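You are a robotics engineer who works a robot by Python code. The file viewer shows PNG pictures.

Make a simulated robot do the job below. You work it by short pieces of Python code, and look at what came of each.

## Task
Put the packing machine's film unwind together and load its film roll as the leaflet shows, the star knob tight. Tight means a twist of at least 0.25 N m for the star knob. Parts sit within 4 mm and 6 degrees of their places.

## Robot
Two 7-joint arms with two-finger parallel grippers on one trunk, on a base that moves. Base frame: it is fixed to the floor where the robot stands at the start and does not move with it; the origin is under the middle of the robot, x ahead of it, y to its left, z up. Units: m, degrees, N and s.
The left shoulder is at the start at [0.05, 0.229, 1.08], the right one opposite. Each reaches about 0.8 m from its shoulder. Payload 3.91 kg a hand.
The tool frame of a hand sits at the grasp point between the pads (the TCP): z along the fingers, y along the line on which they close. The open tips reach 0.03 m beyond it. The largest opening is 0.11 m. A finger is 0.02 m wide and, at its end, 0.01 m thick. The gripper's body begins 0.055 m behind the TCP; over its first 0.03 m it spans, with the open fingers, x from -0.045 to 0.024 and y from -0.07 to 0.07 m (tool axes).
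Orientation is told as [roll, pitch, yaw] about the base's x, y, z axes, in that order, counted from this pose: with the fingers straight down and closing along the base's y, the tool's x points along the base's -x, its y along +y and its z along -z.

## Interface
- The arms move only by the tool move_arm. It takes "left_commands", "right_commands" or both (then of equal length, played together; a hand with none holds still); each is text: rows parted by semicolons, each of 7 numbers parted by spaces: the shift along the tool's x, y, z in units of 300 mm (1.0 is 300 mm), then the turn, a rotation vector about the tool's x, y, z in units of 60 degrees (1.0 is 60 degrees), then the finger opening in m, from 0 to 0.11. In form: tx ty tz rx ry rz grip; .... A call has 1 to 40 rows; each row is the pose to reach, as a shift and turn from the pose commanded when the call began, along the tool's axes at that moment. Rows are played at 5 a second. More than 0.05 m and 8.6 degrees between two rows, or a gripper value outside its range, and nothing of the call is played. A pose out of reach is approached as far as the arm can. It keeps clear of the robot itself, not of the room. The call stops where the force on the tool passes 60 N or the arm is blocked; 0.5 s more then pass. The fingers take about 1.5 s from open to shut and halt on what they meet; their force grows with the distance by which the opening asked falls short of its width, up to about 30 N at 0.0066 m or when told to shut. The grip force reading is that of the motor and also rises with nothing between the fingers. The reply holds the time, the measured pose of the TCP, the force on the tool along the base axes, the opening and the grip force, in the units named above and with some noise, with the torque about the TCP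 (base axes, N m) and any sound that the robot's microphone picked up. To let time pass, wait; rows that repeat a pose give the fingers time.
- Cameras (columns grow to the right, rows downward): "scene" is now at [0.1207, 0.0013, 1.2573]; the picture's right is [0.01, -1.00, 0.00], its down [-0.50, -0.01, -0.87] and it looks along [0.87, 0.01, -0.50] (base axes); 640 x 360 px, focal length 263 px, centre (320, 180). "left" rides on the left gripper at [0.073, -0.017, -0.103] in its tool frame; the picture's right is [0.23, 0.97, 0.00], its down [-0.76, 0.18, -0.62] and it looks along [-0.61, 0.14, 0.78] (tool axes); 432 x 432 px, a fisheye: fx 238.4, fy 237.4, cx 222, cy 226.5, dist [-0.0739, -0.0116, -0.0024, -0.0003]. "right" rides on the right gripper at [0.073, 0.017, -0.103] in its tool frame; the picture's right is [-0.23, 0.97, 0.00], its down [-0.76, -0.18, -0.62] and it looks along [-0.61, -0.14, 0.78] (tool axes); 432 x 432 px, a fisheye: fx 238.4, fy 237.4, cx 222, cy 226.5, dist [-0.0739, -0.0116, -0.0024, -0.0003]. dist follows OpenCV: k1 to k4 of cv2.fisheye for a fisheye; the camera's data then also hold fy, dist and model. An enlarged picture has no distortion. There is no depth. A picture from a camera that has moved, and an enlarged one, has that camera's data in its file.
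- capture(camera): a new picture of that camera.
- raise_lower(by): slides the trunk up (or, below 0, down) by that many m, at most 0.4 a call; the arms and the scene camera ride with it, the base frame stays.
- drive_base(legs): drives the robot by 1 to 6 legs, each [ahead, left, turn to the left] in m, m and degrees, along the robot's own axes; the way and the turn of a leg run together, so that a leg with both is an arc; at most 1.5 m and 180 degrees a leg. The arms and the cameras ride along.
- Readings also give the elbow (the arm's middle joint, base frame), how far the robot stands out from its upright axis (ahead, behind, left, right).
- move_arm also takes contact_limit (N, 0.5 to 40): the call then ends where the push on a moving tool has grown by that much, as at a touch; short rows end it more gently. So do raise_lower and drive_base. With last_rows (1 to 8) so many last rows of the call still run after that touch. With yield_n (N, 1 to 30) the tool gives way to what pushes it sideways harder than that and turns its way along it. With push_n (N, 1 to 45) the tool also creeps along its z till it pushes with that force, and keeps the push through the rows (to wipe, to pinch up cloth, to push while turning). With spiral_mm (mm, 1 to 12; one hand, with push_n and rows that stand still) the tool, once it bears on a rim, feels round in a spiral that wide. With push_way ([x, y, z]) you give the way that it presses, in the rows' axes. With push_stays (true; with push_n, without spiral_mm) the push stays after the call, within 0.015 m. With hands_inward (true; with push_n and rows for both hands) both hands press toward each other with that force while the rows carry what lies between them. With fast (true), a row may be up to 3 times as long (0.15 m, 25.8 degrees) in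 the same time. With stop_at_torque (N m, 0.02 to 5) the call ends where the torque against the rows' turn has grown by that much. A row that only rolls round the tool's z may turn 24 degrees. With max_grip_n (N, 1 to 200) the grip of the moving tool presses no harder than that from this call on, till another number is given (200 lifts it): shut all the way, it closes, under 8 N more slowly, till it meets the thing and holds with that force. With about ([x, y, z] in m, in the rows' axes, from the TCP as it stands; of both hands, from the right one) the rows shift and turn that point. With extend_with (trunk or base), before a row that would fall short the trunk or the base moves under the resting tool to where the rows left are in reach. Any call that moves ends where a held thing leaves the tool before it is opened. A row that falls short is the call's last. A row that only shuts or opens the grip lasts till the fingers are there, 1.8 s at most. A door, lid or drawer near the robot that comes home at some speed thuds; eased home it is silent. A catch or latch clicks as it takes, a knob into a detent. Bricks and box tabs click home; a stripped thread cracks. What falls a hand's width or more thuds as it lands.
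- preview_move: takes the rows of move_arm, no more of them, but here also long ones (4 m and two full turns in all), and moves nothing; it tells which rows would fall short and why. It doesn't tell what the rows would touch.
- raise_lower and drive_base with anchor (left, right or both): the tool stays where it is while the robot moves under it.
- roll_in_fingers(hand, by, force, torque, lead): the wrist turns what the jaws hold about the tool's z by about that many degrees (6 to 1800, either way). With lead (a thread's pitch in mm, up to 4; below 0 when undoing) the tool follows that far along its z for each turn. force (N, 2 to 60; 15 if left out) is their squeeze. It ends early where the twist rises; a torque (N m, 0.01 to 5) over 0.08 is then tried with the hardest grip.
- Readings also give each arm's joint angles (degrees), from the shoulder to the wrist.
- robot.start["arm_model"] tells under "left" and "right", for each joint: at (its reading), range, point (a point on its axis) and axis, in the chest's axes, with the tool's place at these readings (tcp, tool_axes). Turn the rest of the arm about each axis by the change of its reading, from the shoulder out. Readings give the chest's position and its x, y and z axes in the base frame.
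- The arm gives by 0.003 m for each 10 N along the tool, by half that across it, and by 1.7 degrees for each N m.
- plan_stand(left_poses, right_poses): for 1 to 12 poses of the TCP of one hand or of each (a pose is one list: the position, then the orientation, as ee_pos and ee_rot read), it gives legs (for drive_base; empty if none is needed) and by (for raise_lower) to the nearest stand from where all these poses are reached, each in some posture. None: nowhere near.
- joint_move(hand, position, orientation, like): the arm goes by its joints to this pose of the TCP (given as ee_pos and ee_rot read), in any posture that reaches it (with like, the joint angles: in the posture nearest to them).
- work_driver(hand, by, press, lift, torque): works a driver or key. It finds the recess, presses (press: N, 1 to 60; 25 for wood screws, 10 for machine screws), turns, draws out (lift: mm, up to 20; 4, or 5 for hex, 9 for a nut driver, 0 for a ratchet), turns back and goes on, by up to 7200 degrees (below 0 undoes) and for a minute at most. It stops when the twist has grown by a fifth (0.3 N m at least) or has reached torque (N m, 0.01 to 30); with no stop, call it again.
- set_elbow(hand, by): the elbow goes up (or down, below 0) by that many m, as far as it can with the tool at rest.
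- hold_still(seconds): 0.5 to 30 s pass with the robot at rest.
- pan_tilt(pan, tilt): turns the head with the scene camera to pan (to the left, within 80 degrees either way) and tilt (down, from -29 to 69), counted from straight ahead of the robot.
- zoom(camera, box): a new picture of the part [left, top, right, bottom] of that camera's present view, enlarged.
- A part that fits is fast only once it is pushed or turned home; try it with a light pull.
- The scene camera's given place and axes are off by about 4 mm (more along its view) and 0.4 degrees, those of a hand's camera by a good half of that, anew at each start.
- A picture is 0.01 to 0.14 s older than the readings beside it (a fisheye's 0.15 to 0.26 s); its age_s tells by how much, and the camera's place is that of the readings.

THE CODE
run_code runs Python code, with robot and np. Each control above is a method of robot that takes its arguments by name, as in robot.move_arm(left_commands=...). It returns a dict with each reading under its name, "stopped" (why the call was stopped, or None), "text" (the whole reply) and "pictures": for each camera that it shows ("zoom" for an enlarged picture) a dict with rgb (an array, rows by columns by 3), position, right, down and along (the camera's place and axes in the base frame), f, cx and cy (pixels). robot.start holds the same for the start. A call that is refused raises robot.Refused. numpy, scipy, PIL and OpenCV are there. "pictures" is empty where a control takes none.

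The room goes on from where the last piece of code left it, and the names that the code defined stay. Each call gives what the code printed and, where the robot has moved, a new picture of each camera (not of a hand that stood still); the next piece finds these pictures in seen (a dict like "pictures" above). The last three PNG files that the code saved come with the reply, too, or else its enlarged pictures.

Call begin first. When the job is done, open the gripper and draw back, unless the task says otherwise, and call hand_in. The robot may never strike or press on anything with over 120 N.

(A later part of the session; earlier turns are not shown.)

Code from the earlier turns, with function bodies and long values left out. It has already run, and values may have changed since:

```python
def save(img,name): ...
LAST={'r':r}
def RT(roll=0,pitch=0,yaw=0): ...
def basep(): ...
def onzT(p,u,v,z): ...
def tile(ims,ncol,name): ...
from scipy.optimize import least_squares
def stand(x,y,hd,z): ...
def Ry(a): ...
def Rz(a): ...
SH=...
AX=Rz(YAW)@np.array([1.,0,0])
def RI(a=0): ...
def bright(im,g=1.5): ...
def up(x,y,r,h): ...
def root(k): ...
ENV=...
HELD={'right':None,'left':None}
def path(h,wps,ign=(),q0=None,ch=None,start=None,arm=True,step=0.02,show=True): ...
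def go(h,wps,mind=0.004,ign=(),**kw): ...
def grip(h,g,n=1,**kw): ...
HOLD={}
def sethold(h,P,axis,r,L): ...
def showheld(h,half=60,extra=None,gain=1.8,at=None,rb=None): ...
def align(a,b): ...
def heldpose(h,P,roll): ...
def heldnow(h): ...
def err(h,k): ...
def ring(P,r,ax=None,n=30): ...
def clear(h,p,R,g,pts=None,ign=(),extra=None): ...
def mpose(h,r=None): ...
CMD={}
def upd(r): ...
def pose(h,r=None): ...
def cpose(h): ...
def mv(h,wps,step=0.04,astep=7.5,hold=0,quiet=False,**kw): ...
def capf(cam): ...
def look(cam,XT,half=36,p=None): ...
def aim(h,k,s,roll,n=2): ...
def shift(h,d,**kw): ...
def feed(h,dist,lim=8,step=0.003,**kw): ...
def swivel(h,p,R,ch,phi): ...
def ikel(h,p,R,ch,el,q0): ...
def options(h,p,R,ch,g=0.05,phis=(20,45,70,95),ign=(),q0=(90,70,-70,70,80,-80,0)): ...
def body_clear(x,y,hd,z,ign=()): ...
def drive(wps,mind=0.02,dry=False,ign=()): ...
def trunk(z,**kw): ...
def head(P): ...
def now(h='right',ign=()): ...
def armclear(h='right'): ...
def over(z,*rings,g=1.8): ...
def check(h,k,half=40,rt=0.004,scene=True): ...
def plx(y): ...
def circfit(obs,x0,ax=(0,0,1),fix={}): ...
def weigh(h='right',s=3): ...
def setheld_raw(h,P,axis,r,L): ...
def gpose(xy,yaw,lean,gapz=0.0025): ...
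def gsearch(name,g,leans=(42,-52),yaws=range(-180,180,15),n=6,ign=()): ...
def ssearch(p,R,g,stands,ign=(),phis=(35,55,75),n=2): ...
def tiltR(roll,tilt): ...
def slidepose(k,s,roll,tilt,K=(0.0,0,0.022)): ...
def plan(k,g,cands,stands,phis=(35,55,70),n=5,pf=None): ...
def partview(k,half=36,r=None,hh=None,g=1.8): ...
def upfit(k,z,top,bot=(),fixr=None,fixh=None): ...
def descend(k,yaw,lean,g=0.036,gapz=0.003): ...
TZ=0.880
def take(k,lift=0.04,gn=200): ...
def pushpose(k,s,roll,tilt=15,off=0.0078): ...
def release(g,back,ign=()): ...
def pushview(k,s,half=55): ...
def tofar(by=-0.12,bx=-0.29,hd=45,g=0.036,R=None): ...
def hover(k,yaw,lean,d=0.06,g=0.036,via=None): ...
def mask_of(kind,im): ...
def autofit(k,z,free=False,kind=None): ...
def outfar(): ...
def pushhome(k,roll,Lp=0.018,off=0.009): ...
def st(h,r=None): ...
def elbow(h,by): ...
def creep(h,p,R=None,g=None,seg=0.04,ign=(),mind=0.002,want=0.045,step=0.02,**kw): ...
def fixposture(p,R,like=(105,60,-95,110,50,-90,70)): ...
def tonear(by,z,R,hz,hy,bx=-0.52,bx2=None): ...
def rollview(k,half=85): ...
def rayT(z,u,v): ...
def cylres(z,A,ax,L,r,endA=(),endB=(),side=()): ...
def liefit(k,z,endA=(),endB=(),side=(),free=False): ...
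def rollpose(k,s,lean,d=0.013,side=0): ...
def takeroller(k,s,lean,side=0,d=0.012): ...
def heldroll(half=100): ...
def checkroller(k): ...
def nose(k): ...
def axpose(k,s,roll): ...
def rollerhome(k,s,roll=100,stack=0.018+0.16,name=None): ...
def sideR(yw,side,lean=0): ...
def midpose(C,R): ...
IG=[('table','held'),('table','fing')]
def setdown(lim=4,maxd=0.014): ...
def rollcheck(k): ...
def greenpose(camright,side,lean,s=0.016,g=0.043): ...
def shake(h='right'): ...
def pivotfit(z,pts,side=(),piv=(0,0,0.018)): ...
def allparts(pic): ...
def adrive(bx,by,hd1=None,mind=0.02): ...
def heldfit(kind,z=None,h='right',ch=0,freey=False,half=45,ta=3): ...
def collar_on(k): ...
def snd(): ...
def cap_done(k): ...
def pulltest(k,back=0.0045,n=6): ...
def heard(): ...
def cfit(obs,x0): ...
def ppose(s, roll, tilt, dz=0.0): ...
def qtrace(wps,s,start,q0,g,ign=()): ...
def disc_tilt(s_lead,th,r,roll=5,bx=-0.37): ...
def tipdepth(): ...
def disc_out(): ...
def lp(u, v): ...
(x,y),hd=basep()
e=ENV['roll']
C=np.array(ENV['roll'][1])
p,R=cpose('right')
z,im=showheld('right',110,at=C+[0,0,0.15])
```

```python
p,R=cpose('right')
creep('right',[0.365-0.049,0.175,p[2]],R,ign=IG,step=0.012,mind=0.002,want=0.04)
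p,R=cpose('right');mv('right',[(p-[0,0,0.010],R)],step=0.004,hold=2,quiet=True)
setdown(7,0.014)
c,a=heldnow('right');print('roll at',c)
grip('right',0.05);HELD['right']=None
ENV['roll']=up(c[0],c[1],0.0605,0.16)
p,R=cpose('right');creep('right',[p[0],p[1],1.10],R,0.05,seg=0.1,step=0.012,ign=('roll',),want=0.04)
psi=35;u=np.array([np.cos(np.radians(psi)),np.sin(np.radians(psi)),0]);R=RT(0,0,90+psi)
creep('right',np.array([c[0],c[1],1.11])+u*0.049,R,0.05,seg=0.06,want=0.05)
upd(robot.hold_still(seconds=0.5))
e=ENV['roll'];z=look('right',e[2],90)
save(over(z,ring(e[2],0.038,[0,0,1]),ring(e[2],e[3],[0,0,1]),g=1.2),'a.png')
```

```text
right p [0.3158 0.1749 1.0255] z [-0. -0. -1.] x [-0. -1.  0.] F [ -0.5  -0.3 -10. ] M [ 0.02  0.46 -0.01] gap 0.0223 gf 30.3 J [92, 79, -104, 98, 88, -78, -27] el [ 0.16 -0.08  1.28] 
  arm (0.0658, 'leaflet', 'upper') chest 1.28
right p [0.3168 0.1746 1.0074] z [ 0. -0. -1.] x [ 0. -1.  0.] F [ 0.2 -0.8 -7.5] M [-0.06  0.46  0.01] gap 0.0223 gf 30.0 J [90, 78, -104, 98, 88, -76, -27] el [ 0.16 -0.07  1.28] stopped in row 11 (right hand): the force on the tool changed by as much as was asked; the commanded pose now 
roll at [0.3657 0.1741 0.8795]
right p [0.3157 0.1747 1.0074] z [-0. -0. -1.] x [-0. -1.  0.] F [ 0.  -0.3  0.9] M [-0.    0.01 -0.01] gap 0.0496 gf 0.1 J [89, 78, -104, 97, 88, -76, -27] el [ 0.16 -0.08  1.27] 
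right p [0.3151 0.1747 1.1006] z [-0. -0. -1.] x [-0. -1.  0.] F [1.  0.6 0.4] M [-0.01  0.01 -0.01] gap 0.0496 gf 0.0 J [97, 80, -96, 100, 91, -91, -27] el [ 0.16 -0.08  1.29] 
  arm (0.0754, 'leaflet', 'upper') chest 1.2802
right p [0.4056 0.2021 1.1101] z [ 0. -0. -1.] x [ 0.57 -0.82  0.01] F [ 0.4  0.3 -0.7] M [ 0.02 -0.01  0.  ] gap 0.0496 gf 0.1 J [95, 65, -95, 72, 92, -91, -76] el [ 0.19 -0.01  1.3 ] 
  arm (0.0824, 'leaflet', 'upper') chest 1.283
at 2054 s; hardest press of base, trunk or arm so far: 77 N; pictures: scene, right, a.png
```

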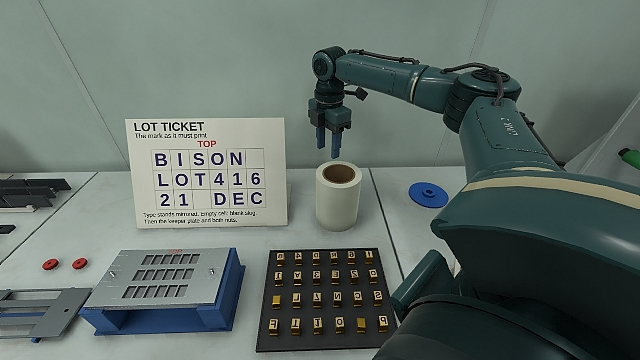

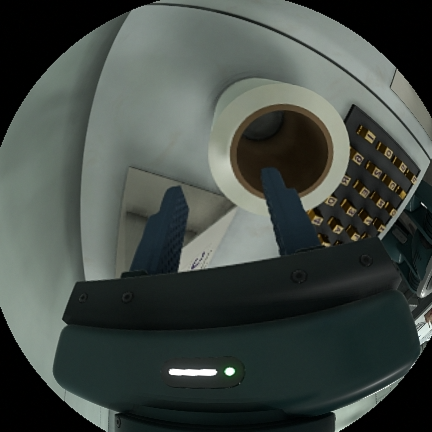

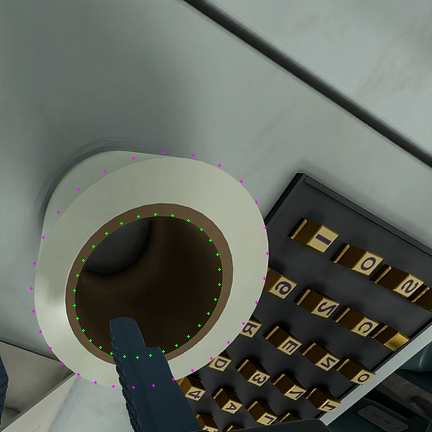

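```python
pts=[(75,297),(222,272),(163,215),(100,241),(200,323)]
def f(x): return [np.linalg.norm(onzT(z,u_,v_,1.04)[:2]-x[:2])-x[2] for u_,v_ in pts]
s=least_squares(f,[c[0],c[1],0.038],x_scale=0.001);print(s.x,s.fun)
C=np.array([s.x[0],s.x[1],TZ]);ENV['roll']=up(C[0],C[1],0.0605,0.16)
creep('right',C+u*0.0492+[0,0,0.205],R,0.05,seg=0.05,want=0.05)
creep('right',C+u*0.0492+[0,0,0.135],R,0.05,seg=0.08,want=0.05,step=0.008,contact_limit=8,ign=('roll',))
assert not LAST['r']['stopped']
grip('right',0.0,max_grip_n=200)
setheld_raw('right',C,[0,0,-1],0.0605,0.16);ENV.pop('roll');print(HOLD)
p,R=cpose('right')
creep('right',p+[0,0,0.018],ign=IG,step=0.006,mind=-0.002)
p,R=cpose('right')
go('right',[(p+[0.01,-0.01,0.012],R),(p+[0.0,0.0,-0.004],R),(p+[0.01,-0.01,0.012],R),(p+[0.0,0.0,-0.004],R),(p,R)],step=0.025,hold=2,ign=IG)
F=weigh(s=1)
p,R=pose('right');z,im=showheld('right',110,at=p+R@[0,0.04,0.02]);save(im,'a.png')
w=[([0.40,0.20,1.22],R),([0.38,0.27,1.30],Rz(35)@Ry(55)@RI(90)),([0.40,0.30,1.34],Rz(35)@RI(90))]
path('right',w,ign=IG);(x,y),hd=basep()
o,c_=qtrace(w,(x,y,hd,1.283),(p,R),LAST['r']['right_joint angles'],0.022,IG);print(o[::3].round(0))
```

```text
[0.3651 0.1736 0.0375] [ 0.0003  0.0009 -0.0004 -0.0002 -0.0006]
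right p [0.4053 0.2016 1.0848] z [ 0.01 -0.   -1.  ] x [ 0.57 -0.82  0.01] F [ 0.8 -0.9 -0.4] M [0.01 0.   0.  ] gap 0.0496 gf 0.2 J [92, 65, -95, 72, 92, -87, -76] el [ 0.19 -0.01  1.29] 
  arm (0.0754, 'leaflet', 'upper') chest 1.283
right p [0.4057 0.2016 1.0146] z [ 0. -0. -1.] x [ 0.57 -0.82  0.01] F [-0.  -0.9 -0.7] M [-0.01 -0.02 -0.03] gap 0.0496 gf 0.1 J [84, 64, -97, 69, 92, -78, -77] el [ 0.19 -0.01  1.27] 
  arm (0.0585, 'leaflet', 'upper') chest 1.2854
right p [0.4059 0.2009 1.0176] z [-0.  0. -1.] x [ 0.57 -0.82 -0.  ] F [-2.7 -0.6  1. ] M [-0.23  0.21 -0.06] gap 0.0228 gf 30.6 J [84, 64, -97, 69, 92, -78, -77] el [ 0.19 -0.01  1.27] 
{'right': {'c': array([-0.0007,  0.0488,  0.1377]), 'a': array([ 0.0017, -0.0017,  1.    ]), 'r': 0.0605, 'L': 0.16}}
right p [0.405  0.2017 1.0323] z [-0.  0. -1.] x [ 0.57 -0.82 -0.  ] F [ 0.1  0.2 -9.4] M [ 0.26 -0.39 -0.02] gap 0.0226 gf 29.9 J [86, 64, -96, 70, 92, -80, -76] el [ 0.19 -0.01  1.27] 
  arm (0.063, 'leaflet', 'upper') chest 1.2861
right p [0.4058 0.2017 1.0328] z [-0.  0. -1.] x [ 0.57 -0.82 -0.  ] F [-0.4  0.1 -9.7] M [ 0.25 -0.36  0.  ] gap 0.0223 gf 29.7 J [85, 64, -95, 70, 91, -81, -76] el [ 0.19 -0.01  1.27] 
mean F [ -0.32  -0.52 -10.  ] M [ 0.283 -0.376  0.02 ]
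path 24 [(0.0253, ('ticket', 'held'), 19), (0.0398, ('ticket', 'body'), 0), (0.0482, ('tray', 'held'), 0)] ikerr 0 margin 9 q [ 94.2  82.1 -84.2 114.5  15.  -40.8 -13.6]
[[  87.   64.  -94.   70.   91.  -83.  -77.    0.]
 [  93.   65.  -92.   71.   91.  -91.  -76.    0.]
 [  99.   64.  -91.   70.   91.  -99.  -76.    0.]
 [ 105.   62.  -89.   67.   91. -106.  -77.    0.]
 [ 108.   67.  -85.   82.   88.  -96.  -68.    0.]
 [ 109.   70.  -83.   94.   80.  -85.  -59.    0.]
 [ 106.   76.  -83.  105.   66.  -66.  -51.    0.]
 [ 100.   81.  -84.  112.   42.  -48.  -34.    0.]]
at 2064 s; hardest press of base, trunk or arm so far: 77 N; pictures: scene, right, a.png
```

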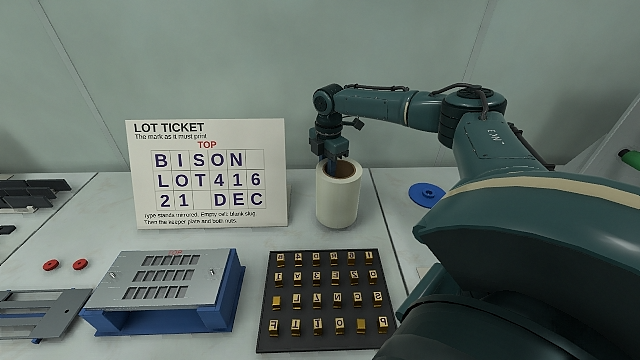

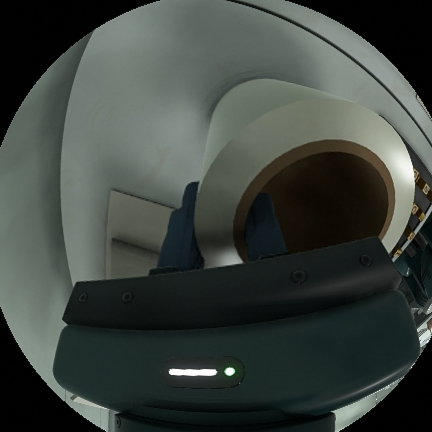

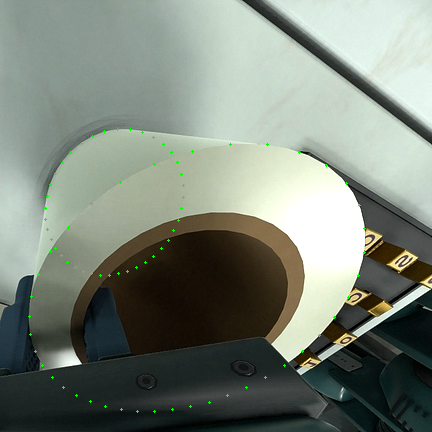

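```python
best=None
for w in ([([0.40,0.20,1.19],R),([0.41,0.21,1.31],Rz(33)@Ry(55)@RI(90)),([0.43,0.27,1.36],Rz(30)@RI(90))],
          [([0.40,0.19,1.19],R),([0.42,0.20,1.30],Rz(30)@Ry(55)@RI(90)),([0.45,0.23,1.35],Rz(25)@RI(90))]):
    d,bad,q=path('right',w,ign=IG)
    o,c_=qtrace(w,(x,y,hd,1.283),(p,R),LAST['r']['right_joint angles'],0.022,IG);print(o[:,1].max(),o[:,5].min(),o[:,5].max())
    if best is None and d>0.035 and o[:,1].max()<87: best=w
if best:
    go('right',best,step=0.015,astep=4,hold=2,ign=IG)
    upd(robot.hold_still(seconds=1))
    p,R=pose('right');z,im=showheld('right',110,at=p+R@[0,0.04,0.02]);save(im,'a.png');now()
```

```text
path 23 [(0.0337, ('ticket', 'held'), 18), (0.0401, ('ticket', 'body'), 0), (0.0481, ('tray', 'held'), 0)] ikerr 0 margin 13 q [ 97.7  82.9 -84.4 109.9  19.5 -41.4 -18.5]
82.9 -102.1 -41.3
path 22 [(0.0353, ('ticket', 'held'), 17), (0.0412, ('ticket', 'body'), 0), (0.0481, ('tray', 'held'), 0)] ikerr 0 margin 13 q [ 98.4  86.5 -86.8 108.6  16.8 -41.  -16.6]
86.0 -102.3 -40.9
right p [0.4495 0.2302 1.3502] z [ 0.9   0.43 -0.03] x [ 0.43 -0.9  -0.  ] F [ 0.1  0.2 -9.2] M [-0.24  0.51  0.01] gap 0.0223 gf 30.8 J [96, 86, -83, 108, 21, -42, -20] el [ 0.14 -0.11  1.29] 
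clear now [(0.0498, 'wall', 'held'), (0.0806, 'leaflet', 'upper'), (0.0945, 'ticket', 'held')]
at 2073 s; hardest press of base, trunk or arm so far: 77 N; pictures: scene, right, a.png
```

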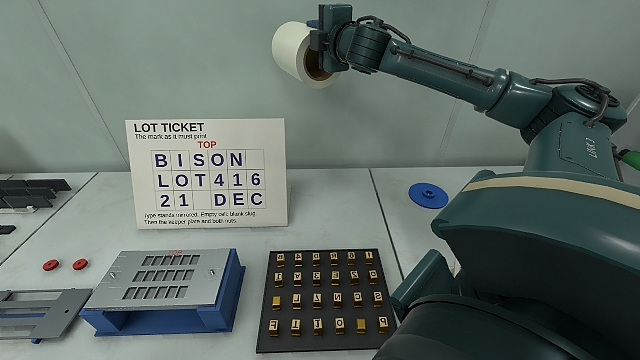

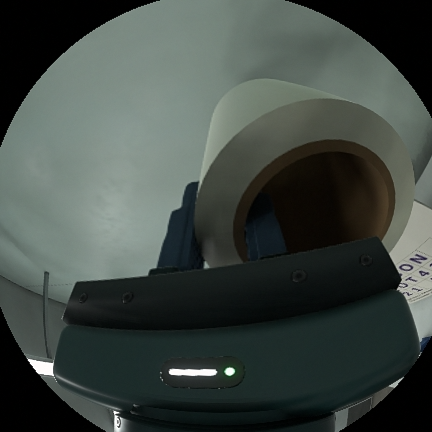

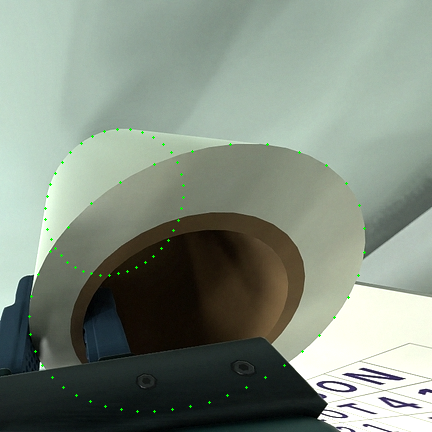

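```python
drive([(-0.53,0.22,43),(-0.53,0.22,0)])
(x,y),hd=basep()
go('right',[([x+0.53,y-0.26,1.33],RI(90))],step=0.015,astep=4,quiet=True)
st('right')
drive([(-0.53,-0.52,0)])
head([0.25,-0.78,1.15])
MF=root('SP')-AX*0.180
def rollpose(s):
    H=HOLD['right'];R=RI(90)@align(H['a'],[0,0,1]);return MF+AX*s-R@H['c'],R
def rerr():
    c,a=heldnow('right');d=c-MF;s=d@AX
    print(f'  roll depth {s*1000:.1f} lat',np.round((d-s*AX)[1:]*1000,1),'ang',np.round(np.degrees((a-AX)[1:]),2));return s
go('right',[rollpose(-0.06)],step=0.012,hold=2)
for i in range(2): mv('right',[rollpose(-0.05)],hold=2,quiet=True)
upd(robot.hold_still(seconds=0.5));rerr()
p,R=pose('right');z,im=showheld('right',110,extra=np.vstack([ring(MF,0.0375),ring(root('SP')-AX*0.02,0.045)]),at=p+R@[0,0.04,0.05],gain=1.3)
zs=look('scene',SH['SP']-AX*0.03,60)
tile([im,over(zs,ring(heldnow('right')[0],0.0605),ring(MF,0.0375),g=1.2)[:,104:536]],2,'a.png')
```

```text
drive clearance (0.0819, 'wall', 'right held')
base [-0.526  0.223] -0.2 None
right p [ 0.0047 -0.0363  1.3307] z [ 1.    0.01 -0.01] x [ 0.01 -1.   -0.  ] F [-0.1 -0.2 -8.4] M [0.01 0.55 0.01] gap 0.0223 gf 29.9 J [93, 70, -83, 130, 11, -61, -8] el [-0.35 -0.29  1.29] 
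drive clearance (0.0661, 'kS1', 'right held')
base [-0.519 -0.509] 0.1 None
right p [ 0.035  -0.79    1.2399] z [ 1.    0.01 -0.01] x [ 0.01 -1.   -0.  ] F [-0.  -0.4 -9.6] M [-0.01  0.57 -0.01] gap 0.0223 gf 30.0 J [79, 69, -86, 123, -9, -54, 4] el [-0.34 -1.02  1.26] 
  roll depth -50.0 lat [-0.1 -0.2] ang [-0.05 -0.2 ]
at 2094 s; hardest press of base, trunk or arm so far: 77 N; pictures: scene, right, left, a.png
```

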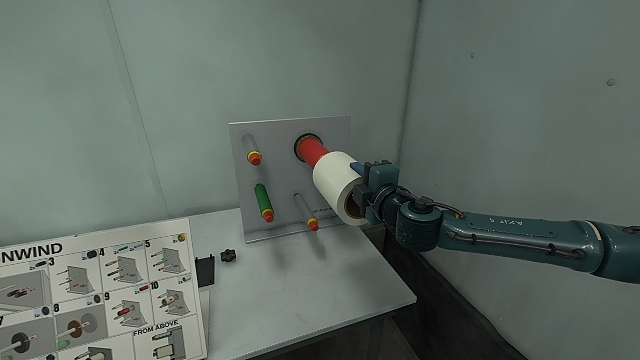

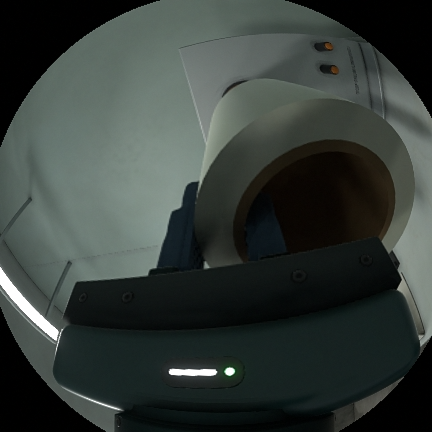

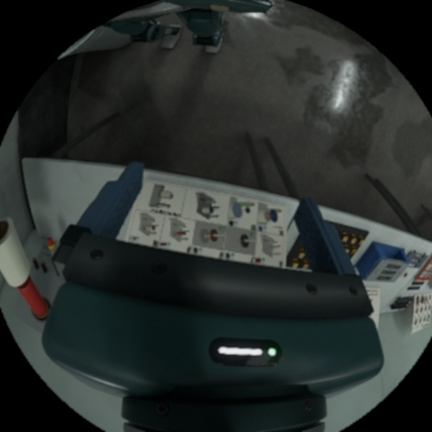

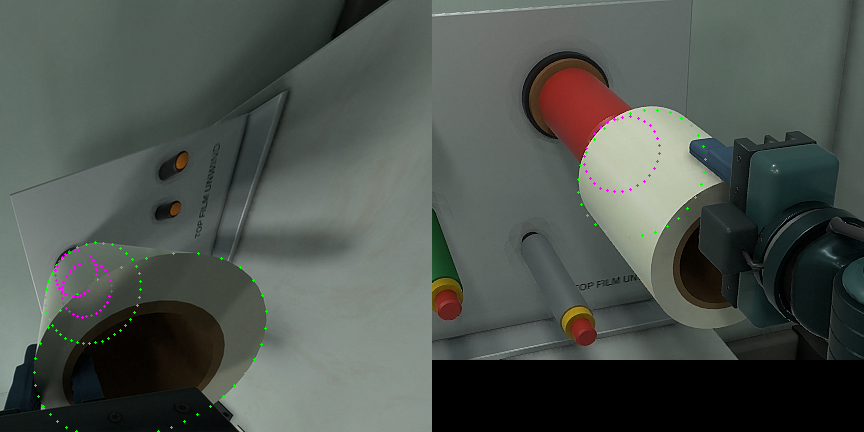

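```python
shift('right',[0,0,-0.0004],quiet=True)
feed('right',0.040,6,0.004);s=rerr()
if not LAST['r']['stopped']:
    feed('right',0.030,8,0.0015);s=rerr()
F=weigh(s=1)
zs=look('scene',SH['SP']+AX*0.03,55);save(bright(zs['rgb'],1.2),'a.png')
```

```text
right p [ 0.0855 -0.7894  1.2388] z [ 1.    0.01 -0.01] x [ 0.01 -1.   -0.  ] F [ 0.8 -0.2 -8.7] M [-0.03  0.58  0.01] gap 0.0223 gf 30.3 J [81, 63, -88, 112, -8, -49, 4] el [-0.31 -1.    1.26] 
  roll depth -10.0 lat [-0.3 -0.9] ang [-0.15 -0.4 ]
right p [ 0.1154 -0.7888  1.239 ] z [ 1.    0.01 -0.01] x [ 0.01 -1.   -0.  ] F [ -0.1  -0.2 -10.3] M [-0.03  0.54 -0.04] gap 0.0223 gf 29.9 J [81, 59, -87, 105, -8, -46, 4] el [-0.29 -0.99  1.26] 
  roll depth 20.0 lat [ 0.2 -0.4] ang [-0.05 -0.3 ]
mean F [ 0.17 -0.41 -9.3 ] M [0.003 0.539 0.04 ]
at 2102 s; hardest press of base, trunk or arm so far: 77 N; pictures: scene, right, a.png
```

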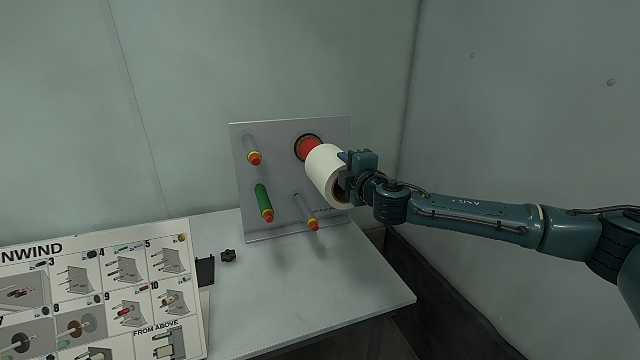

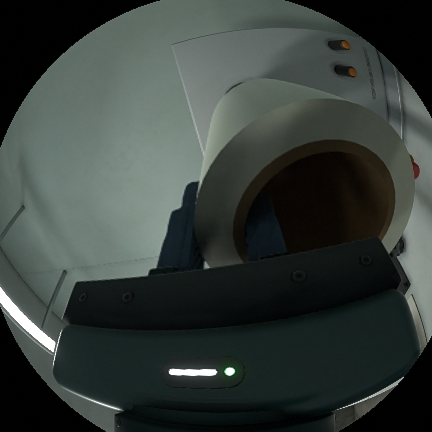

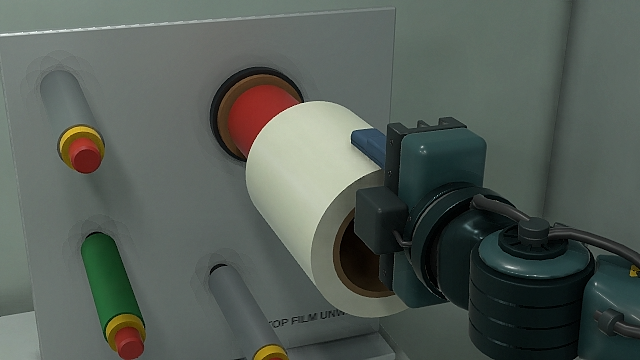

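```python
feed('right',0.080,10,0.003);s=rerr()
F=weigh(s=1)
zs=look('scene',SH['SP']+AX*0.05,55);save(bright(zs['rgb'],1.2),'a.png')
```

```text
right p [ 0.1953 -0.7878  1.2393] z [ 1.    0.01 -0.  ] x [ 0.01 -1.   -0.  ] F [ -0.4  -0.  -10.3] M [-0.01  0.58 -0.01] gap 0.0223 gf 30.7 J [85, 47, -89, 84, -8, -36, 6] el [-0.25 -0.95  1.26] 
  roll depth 100.2 lat [0.5 0.8] ang [-0.05  0.1 ]
mean F [-0.77  0.79 -9.  ] M [-0.001  0.595  0.   ]
at 2110 s; hardest press of base, trunk or arm so far: 77 N; pictures: scene, right, a.png
```

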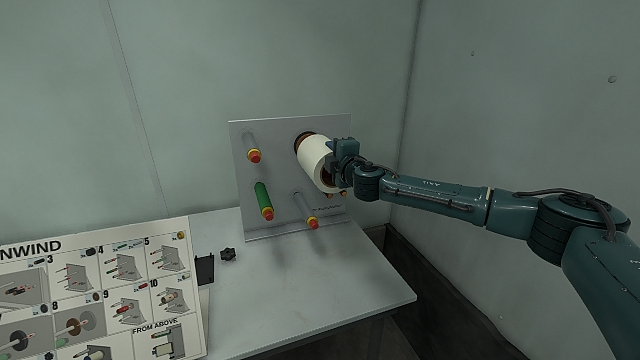

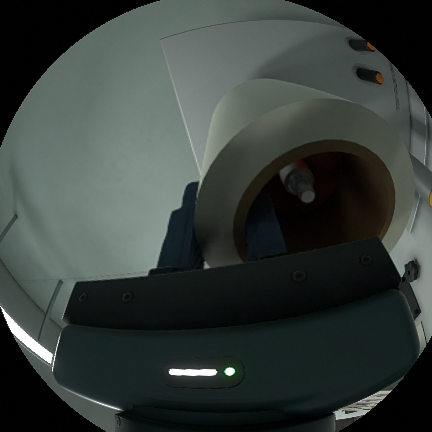

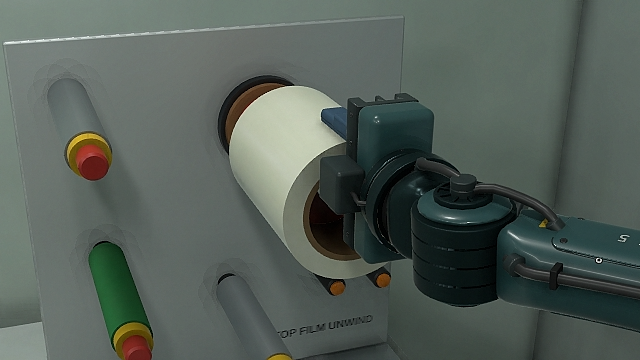

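```python
grip('right',0.036);HELD['right']=None;CMD.clear()
p,R=cpose('right');mv('right',[(p-AX*0.075,R)],step=0.006,contact_limit=6)
assert not LAST['r']['stopped']
ENV['rl']=('cyl',MF-AX*0.06,MF+AX*0.10,0.0605)
def axp(sm,roll=90): return MF+AX*(sm-0.03)-[0,0,0.001],RI(roll)
go('right',[(*axp(-0.078),0.08)],step=0.012,hold=4)
upd(robot.hold_still(seconds=0.5))
z=look('right',MF-AX*0.06,110);zs=look('scene',SH['SP']+AX*0.03,55)
tile([over(z,ring(MF-AX*0.06,0.0605),ring(MF-AX*0.06,0.038),g=1.3),bright(zs['rgb'],1.2)[:,104:536]],2,'a.png')
```

```text
right p [ 0.1953 -0.7878  1.2393] z [ 1.    0.01 -0.  ] x [ 0.01 -1.   -0.  ] F [ 0.7 -0.1  1.6] M [-0.    0.03 -0.01] gap 0.0362 gf 0.0 J [84, 47, -89, 83, -8, -36, 6] el [-0.25 -0.95  1.26] 
right p [ 0.1206 -0.7885  1.2404] z [1.   0.01 0.  ] x [ 0.01 -1.   -0.  ] F [ 0.3  0.3 -0.1] M [ 0.   -0.01 -0.01] gap 0.0362 gf 0.0 J [83, 58, -88, 104, -8, -46, 4] el [-0.29 -0.99  1.25] 
right p [ 0.1246 -0.7883  1.1889] z [1.   0.01 0.  ] x [ 0.01 -1.   -0.  ] F [ 0.3  0.2 -0.7] M [-0.01  0.02 -0.01] gap 0.0804 gf 0.0 J [78, 56, -90, 101, -17, -45, 12] el [-0.29 -0.99  1.23]
at 2117 s; hardest press of base, trunk or arm so far: 77 N; pictures: scene, right, a.png
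```

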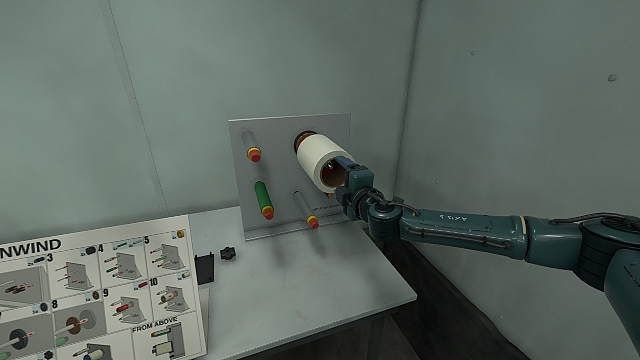

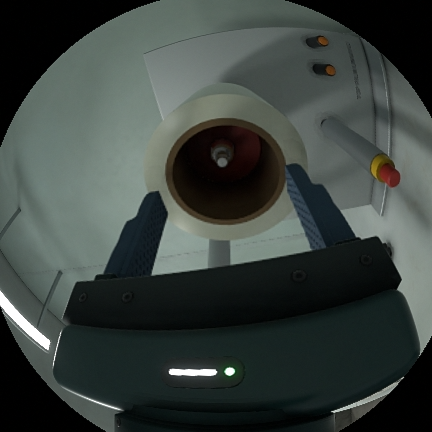

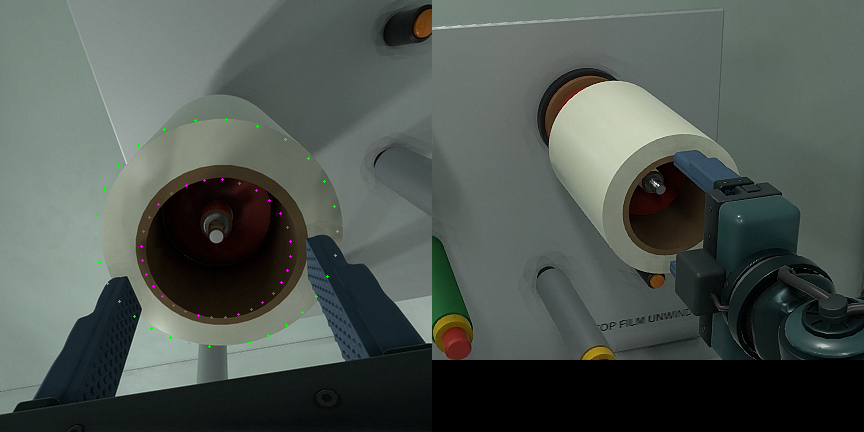

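```python
def tipz():
    p,R=pose('right');E=p+R[:,2]*0.03;print(f'  tips to plate {(plx(E[1])-E[0])*1000:.1f}');return plx(E[1])-E[0]
ENV.pop('rl')
shift('right',[0,0,-0.001],quiet=True)
feed('right',0.068,15,0.003);d=tipz()
if not LAST['r']['stopped']:
    feed('right',0.018,14,0.001);d=tipz();print(heard())
upd(robot.hold_still(seconds=0.5))
z=look('right',MF,110);zs=look('scene',SH['SP']+AX*0.09,50)
tile([over(z,ring(MF,0.0605),ring(MF,0.038),g=1.3),bright(zs['rgb'],1.2)[:,104:536]],2,'a.png')
```

```text
right p [ 0.1917 -0.7878  1.1877] z [ 1.    0.01 -0.  ] x [ 0.01 -1.   -0.  ] F [-4.7 -1.1  1.2] M [-0.01  0.14  0.01] gap 0.0805 gf 0.3 J [79, 46, -90, 83, -18, -37, 14] el [-0.25 -0.95  1.23] 
  tips to plate 191.1
right p [ 0.2042 -0.7888  1.1881] z [ 1.    0.01 -0.  ] x [ 0.01 -1.   -0.  ] F [-6.5 -1.1  1.3] M [ 0.02  0.07 -0.03] gap 0.0804 gf 0.1 J [79, 44, -89, 78, -18, -35, 14] el [-0.24 -0.94  1.23] stopped in row 18 (right hand): the force on the tool changed by as much as was asked; the commanded pose now 
  tips to plate 178.6
[]
at 2128 s; hardest press of base, trunk or arm so far: 77 N; pictures: scene, right, a.png
```

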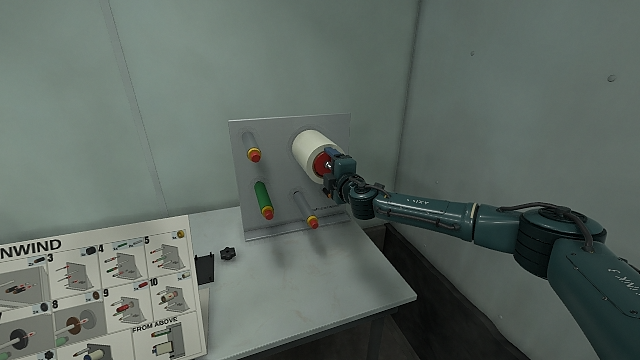

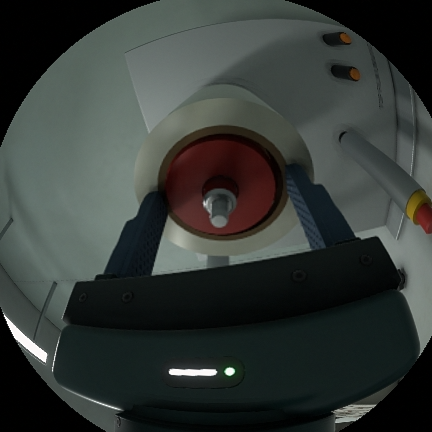

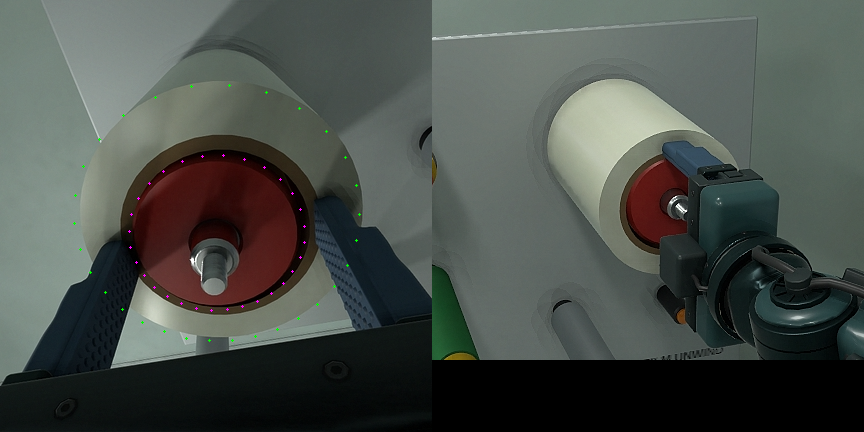

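```python
feed('right',0.004,14,0.0005);tipz();print(heard());CMD.clear()
p,R=cpose('right');mv('right',[(p-AX*0.12,R)],step=0.015,hold=2,quiet=True)
ENV['film']=('cyl',root('SP')-AX*0.179,root('SP')-AX*0.02,0.0605)
B=np.array(ENV['blue'][1])
for s in ((-0.262,-0.24,55,1.283),(-0.27,-0.14,45,1.283),(-0.256,-0.155,49,1.283),(-0.28,-0.14,36,1.283)):
    for yaw,lean in ((10,5),(45,5),(90,0)):
        p,R=gpose(B,yaw,lean,0.008)
        o=options('right',p,R,stand(*s),0.06,phis=(50,),ign=('blue','hub'),q0=(90,55,-125,60,100,-55,20))
        print(s,yaw,[(a[1].tolist(),a[2],a[3]) for a in o])
```

```text
right p [ 0.2042 -0.7888  1.1881] z [ 1.    0.01 -0.  ] x [ 0.01 -1.   -0.  ] F [-14.3  -1.    0.2] M [-0.06  0.09 -0.03] gap 0.0804 gf 0.1 J [79, 44, -89, 78, -18, -35, 14] el [-0.24 -0.94  1.23] 
  tips to plate 178.6
[]
(-0.262, -0.24, 55, 1.283) 10 [([92, 55, -135, 60, 112, -51, 43], 12, (0.0667, 'leaflet', 'upper'))]
(-0.262, -0.24, 55, 1.283) 45 [([92, 56, -135, 59, 116, -49, 5], 12, (0.0663, 'leaflet', 'upper'))]
(-0.262, -0.24, 55, 1.283) 90 [([89, 53, -132, 52, 119, -57, -44], 15, (0.0593, 'leaflet', 'upper'))]
(-0.27, -0.14, 45, 1.283) 10 [([91, 52, -134, 58, 114, -51, 34], 13, (0.0642, 'leaflet', 'upper'))]
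(-0.27, -0.14, 45, 1.283) 45 [([91, 53, -134, 56, 118, -50, -5], 13, (0.063, 'leaflet', 'upper'))]
(-0.27, -0.14, 45, 1.283) 90 [([88, 49, -131, 49, 120, -58, -53], 16, (0.055, 'leaflet', 'upper'))]
(-0.256, -0.155, 49, 1.283) 10 [([95, 58, -138, 66, 110, -49, 40], 9, (0.0719, 'leaflet', 'upper'))]
(-0.256, -0.155, 49, 1.283) 45 [([95, 59, -138, 65, 114, -48, 1], 9, (0.0711, 'leaflet', 'upper'))]
(-0.256, -0.155, 49, 1.283) 90 [([92, 56, -135, 59, 117, -55, -47], 12, (0.0656, 'leaflet', 'upper'))]
(-0.28, -0.14, 36, 1.283) 10 [([84, 33, -129, 37, 121, -57, 24], 18, (0.0361, 'leaflet', 'upper'))]
(-0.28, -0.14, 36, 1.283) 45 [([83, 34, -129, 36, 125, -57, -15], 18, (0.034, 'leaflet', 'upper'))]
(-0.28, -0.14, 36, 1.283) 90 []
at 2132 s; hardest press of base, trunk or arm so far: 77 N; pictures: scene, right
```

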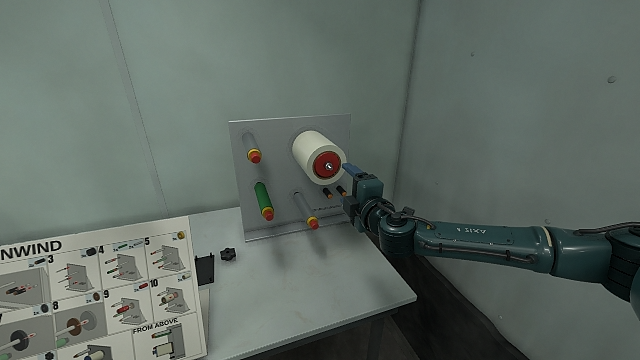

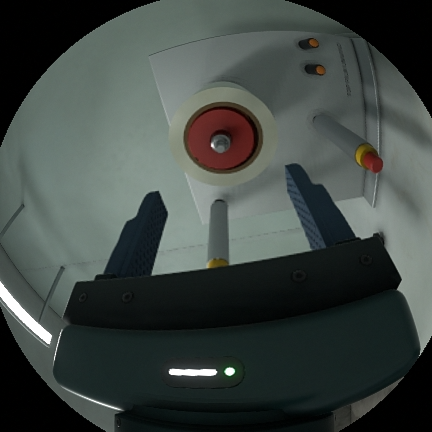

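```python
go('right',[([0.06,-0.78,1.24],RI(90),0.06)],step=0.02,quiet=True)
tofar(by=-0.16,bx=-0.258,hd=49,g=0.06)
creep('right',[0.42,-0.10,1.14],Rz(30)@Ry(-20)@RT(),0.06,seg=0.06,want=0.07)
elbow('right',0.02)
creep('right',[B[0]-0.01,B[1]-0.01,1.03],RT(0,0,45),0.06,seg=0.05,want=0.06)
upd(robot.hold_still(seconds=0.5))
ZB1=look('right',B+[0,0,0.01],75)
creep('right',[B[0],B[1],0.955],RT(0,0,45),0.06,seg=0.05,want=0.06)
upd(robot.hold_still(seconds=0.5))
ZB2=look('right',B+[0,0,0.01],45)
ZB3=look('right',B+[0,0,0.01],110)
save(bright(ZB1['rgb'],1.5),'a.png');save(bright(ZB2['rgb'],2),'b.png');save(bright(ZB3['rgb'],1.7),'c.png')
```

```text
drive clearance (0.087, 'bin', 'legs')
base [-0.509 -0.509] 0.0 None
chest z 1.2795 None
drive clearance (0.0835, 'leaflet', 'right fing')
base [-0.497 -0.16 ] 49.0 None
drive clearance (0.0722, 'leaflet', 'right upper')
base [-0.262 -0.163] 48.9 None
right p [0.3327 0.0123 1.2601] z [ 0.69  0.16 -0.71] x [-0.69 -0.17 -0.71] F [ 0.2 -0.4 -0.7] M [-0.01 -0.02 -0.03] gap 0.0606 gf 0.0 J [90, 55, -68, 110, 51, -106, 76] el [ 0.26 -0.29  1.29] 
clear now [(0.0709, 'leaflet', 'upper'), (0.1074, 'lg2', 'upper'), (0.1093, 'leaflet', 'cam')]
  elbow up (0.064, 'leaflet', 'upper') -> (0.0763, 'leaflet', 'upper')
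  elbow up (0.0691, 'leaflet', 'upper') -> (0.0809, 'leaflet', 'upper')
right p [ 0.4198 -0.1003  1.14  ] z [ 0.3   0.17 -0.94] x [-0.81 -0.47 -0.35] F [0.5 0.3 0. ] M [-0.01 -0.   -0.02] gap 0.0606 gf 0.0 J [97, 76, -90, 94, 80, -80, 38] el [ 0.23 -0.4   1.28] 
  arm (0.0701, 'leaflet', 'upper') chest 1.2735
right p [ 0.4198 -0.1003  1.14  ] z [ 0.3   0.17 -0.94] x [-0.81 -0.47 -0.35] F [-0.  -0.5  0.9] M [ 0.01 -0.01 -0.01] gap 0.0606 gf 0.1 J [112, 75, -108, 94, 83, -76, 38] el [ 0.23 -0.4   1.31] 
right p [ 0.4441 -0.1415  1.0295] z [ 0.  0. -1.] x [-0.71 -0.71 -0.  ] F [-0.1  0.8 -0.2] M [ 0.01  0.02 -0.01] gap 0.0606 gf 0.0 J [96, 67, -110, 70, 97, -77, 6] el [ 0.24 -0.36  1.28] 
  arm (0.0676, 'leaflet', 'upper') chest 1.2738
right p [ 0.454  -0.1318  0.9552] z [ 0.  0. -1.] x [-0.71 -0.71 -0.  ] F [-0.9  0.   1.3] M [-0.01  0.02  0.04] gap 0.0606 gf 0.1 J [85, 60, -110, 61, 100, -68, 2] el [ 0.25 -0.32  1.26] 
  arm (0.0526, 'leaflet', 'upper') chest 1.2789
at 2163 s; hardest press of base, trunk or arm so far: 77 N; pictures: scene, right, left, a.png, b.png, c.png
```

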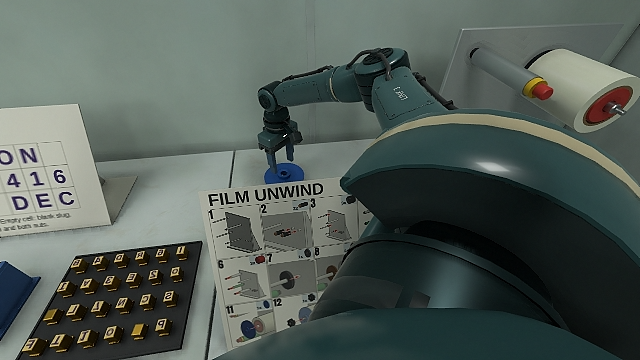

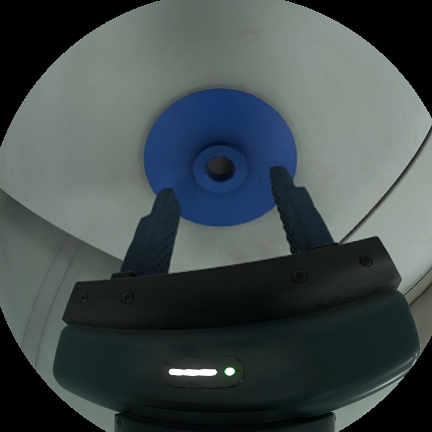

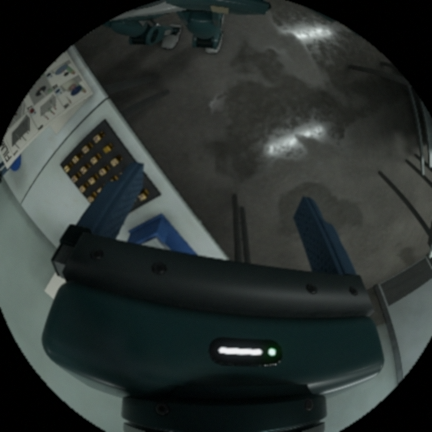

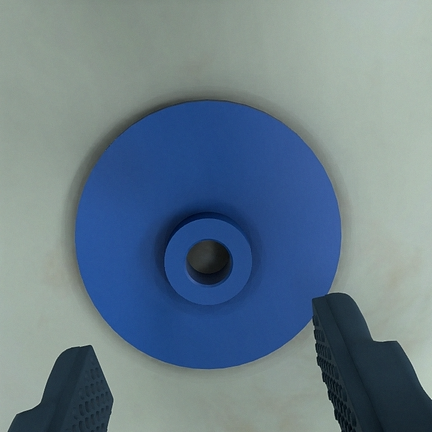

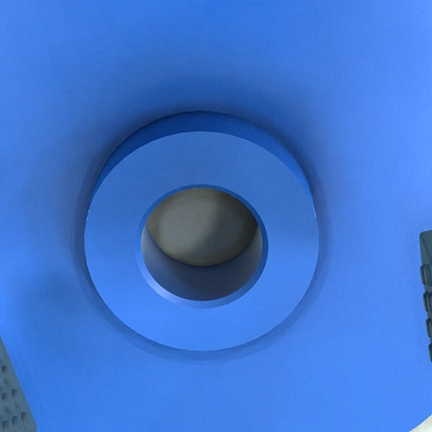

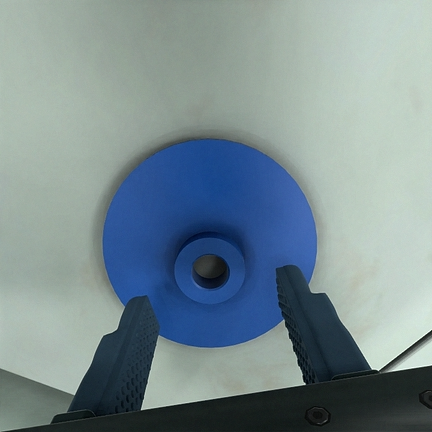

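```python
hub=cfit([(ZB1,[(164.5,261),(252,261),(208,218),(208,305)]),(ZB2,[(85,243),(318,240),(200,131),(202,351)])],[0.453,-0.132,0.894,0.02])
fl=cfit([(ZB1,[(76,235),(342,235),(208,369),(208,102)]),(ZB3,[(103,245),(317,240),(210,347),(210,140)])],[0.453,-0.132,0.885,0.062])
for zz in np.arange(0.880,0.892,0.002): print(round(zz,3),np.linalg.norm(onzT(ZB2,200,111,zz)[:2]-hub[:2]).round(4),np.linalg.norm(onzT(ZB2,200,266,zz)[:2]-hub[:2]).round(4))
```

```text
[ 0.4548 -0.1335  0.897   0.02  ] [-0.3  0.2  0.1  0.2  0.1 -0.4  0.1  0. ]
[ 0.4555 -0.1327  0.8846  0.0625] [-0.4  0.4  0.1 -0.1  0.5 -0.3 -0.2 -0. ]
0.88 0.0177 0.0114
0.882 0.0183 0.0104
0.884 0.019 0.0095
0.886 0.0196 0.0085
0.888 0.0203 0.0075
0.89 0.0209 0.0065
0.892 0.0216 0.0056
at 2163 s; hardest press of base, trunk or arm so far: 77 N; pictures: none, as the robot has not moved
```

```python
B=np.array([0.455,-0.1333,TZ]);ENV['blue']=up(B[0],B[1],0.0625,0.005);ENV['hub']=up(B[0],B[1],0.02,0.016)
R=RT(0,0,45)
creep('right',[B[0],B[1],0.921],R,0.054,seg=0.05,step=0.008,ign=('blue','hub'),want=0.04,contact_limit=6)
p,R=cpose('right');mv('right',[(p-[0,0,0.010],R)],step=0.0006,contact_limit=3)
p,R=mpose('right');print('tip z',(p+R@[0,0,0.03])[2])
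shift('right',[0,0,0.0006],quiet=True)
grip('right',0.0,max_grip_n=200)
sethold('right',B,[0,0,-1],0.0625,0.005);ENV.pop('blue');ENV.pop('hub')
p,R=cpose('right');creep('right',p+[0,0,0.025],ign=IG,step=0.008,mind=-0.003,want=0.04)
p,R=cpose('right')
go('right',[(p+[-0.01,-0.01,0.015],R),(p+[0.0,0.0,-0.008],R),(p+[-0.01,-0.01,0.015],R),(p+[0.0,0.0,-0.008],R),(p,R)],step=0.025,hold=2,ign=IG)
weigh(s=1)
z,im=showheld('right',120);save(im,'a.png')
```

```text
right p [ 0.4549 -0.1333  0.9209] z [ 0.  0. -1.] x [-0.71 -0.71 -0.  ] F [-0.1 -0.   0.4] M [-0.03 -0.02  0.  ] gap 0.054 gf 0.0 J [80, 58, -109, 57, 101, -64, 0] el [ 0.25 -0.31  1.24] 
  arm (0.0411, 'leaflet', 'upper') chest 1.2788
right p [ 0.4548 -0.1324  0.9154] z [ 0.  0. -1.] x [-0.71 -0.71 -0.  ] F [-0.4  0.   0.4] M [0.   0.05 0.  ] gap 0.0546 gf 0.2 J [79, 58, -109, 56, 102, -63, 0] el [ 0.25 -0.31  1.24] stopped in row 13 (right hand): the force on the tool changed by as much as was asked; the commanded pose now 
tip z 0.885400091385133
right p [ 0.4544 -0.1326  0.9162] z [ 0. -0. -1.] x [-0.71 -0.71 -0.  ] F [ 0.6 -0.7  2.4] M [-0.03 -0.03  0.02] gap 0.0386 gf 30.3 J [79, 58, -109, 56, 101, -63, 0] el [ 0.25 -0.31  1.24] 
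raw in-hand [ 0.0001 -0.0008  0.0362] [0.0017 0.0035 1.    ]
right p [ 0.4542 -0.1331  0.9408] z [ 0.  0. -1.] x [-0.71 -0.71 -0.  ] F [-0.1  0.5 -1.1] M [-0.02  0.01 -0.01] gap 0.0386 gf 29.9 J [82, 60, -108, 60, 100, -66, 2] el [ 0.25 -0.32  1.25] 
  arm (0.047, 'leaflet', 'upper') chest 1.2788
right p [ 0.4542 -0.133   0.9407] z [ 0.  0. -1.] x [-0.71 -0.71 -0.  ] F [ 0.9 -0.1 -0.5] M [-0.02 -0.04  0.04] gap 0.0386 gf 29.6 J [81, 60, -106, 60, 99, -67, 2] el [ 0.25 -0.32  1.24] 
mean F [ 0.54  0.32 -1.8 ] M [-0.037  0.019  0.01 ]
at 2174 s; hardest press of base, trunk or arm so far: 77 N; pictures: scene, right, a.png
```

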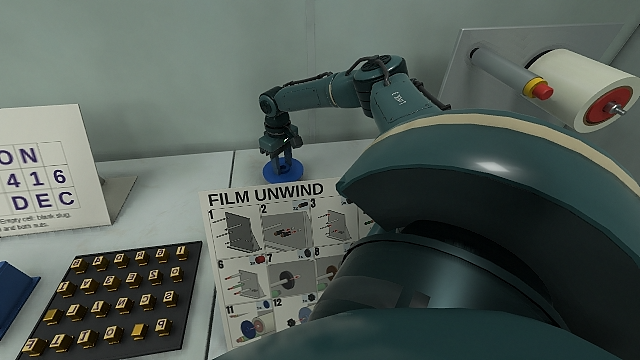

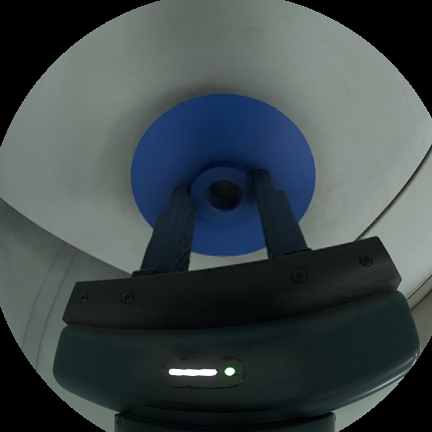

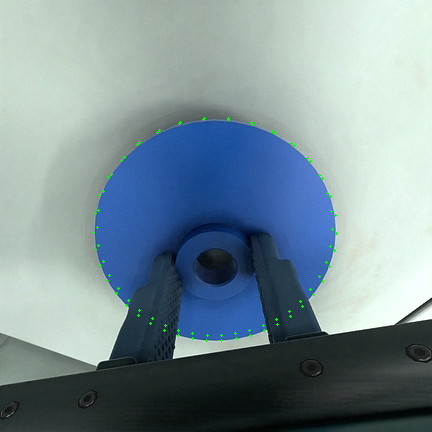

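```python
creep('right',[0.43,-0.11,1.12],Rz(30)@Ry(-20)@RT(),seg=0.06,want=0.05)
creep('right',[0.36,-0.04,1.28],RT(0,-45,15),seg=0.06,want=0.05)
pa,Ra=heldpose('right',SH['SP']-AX*0.05,90)
tonear(-0.53,1.283,Ra,1.21,-0.79,bx=-0.50,bx2=-0.46)
head([0.25,-0.78,1.15])
go('right',[heldpose('right',SH['SP']-AX*0.03,90)],step=0.012,hold=2,quiet=True)
upd(robot.hold_still(seconds=0.5))
z,im=showheld('right',120);save(im,'b.png')
aim('right','SP',-0.008,90)
feed('right',0.021,6,0.002);err('right','SP')
upd(robot.hold_still(seconds=0.5))
z=check('right','SP',half=36,rt=0.005)
```

```text
right p [ 0.4301 -0.11    1.1201] z [ 0.3   0.17 -0.94] x [-0.82 -0.47 -0.34] F [ 0.9  0.7 -1.8] M [ 0.01 -0.01  0.  ] gap 0.0385 gf 29.8 J [102, 76, -101, 93, 81, -74, 36] el [ 0.23 -0.4   1.3 ] 
  arm (0.0776, 'leaflet', 'upper') chest 1.2786
right p [ 0.3607 -0.0406  1.2799] z [ 0.68  0.18 -0.71] x [-0.68 -0.18 -0.71] F [-0.5 -0.3 -1. ] M [ 0.01  0.04 -0.06] gap 0.0385 gf 29.7 J [117, 67, -96, 112, 62, -92, 74] el [ 0.23 -0.37  1.34] 
  arm (0.1069, 'leaflet', 'upper') chest 1.2797
drive clearance (0.0624, 'leaflet', 'right held')
base [-0.499 -0.163] 0.1 None
drive clearance (0.066, 'bin', 'legs')
base [-0.501 -0.536] 0.0 None
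chest z 1.2805 None
drive clearance (0.0483, 'SP', 'right fing')
base [-0.463 -0.532] 0.0 None
right p [ 0.1198 -0.791   1.2114] z [ 1.    0.01 -0.  ] x [ 0.01 -1.   -0.  ] F [-0.2  1.1 -2. ] M [ 0.03  0.05 -0.02] gap 0.0385 gf 29.8 J [95, 60, -109, 118, -14, -58, 17] el [-0.24 -1.03  1.29] 
  SP: depth -7.3 mm, to plate 219.2; lateral y,z [-0.  -0.5] angle y,z [-0.15  0.1 ]
right p [ 0.1809 -0.7858  1.1889] z [1.   0.01 0.  ] x [ 0.01 -1.    0.01] F [-0.3  0.5 -0.8] M [ 0.03  0.02 -0.04] gap 0.0385 gf 29.9 J [90, 52, -107, 102, -18, -52, 22] el [-0.21 -1.    1.28] 
  SP: depth 16.3 mm, to plate 195.6; lateral y,z [ 1.6 -0.6] angle y,z [-0.15  0.2 ]
at 2209 s; hardest press of base, trunk or arm so far: 77 N; pictures: scene, right, left, b.png, a.png
```

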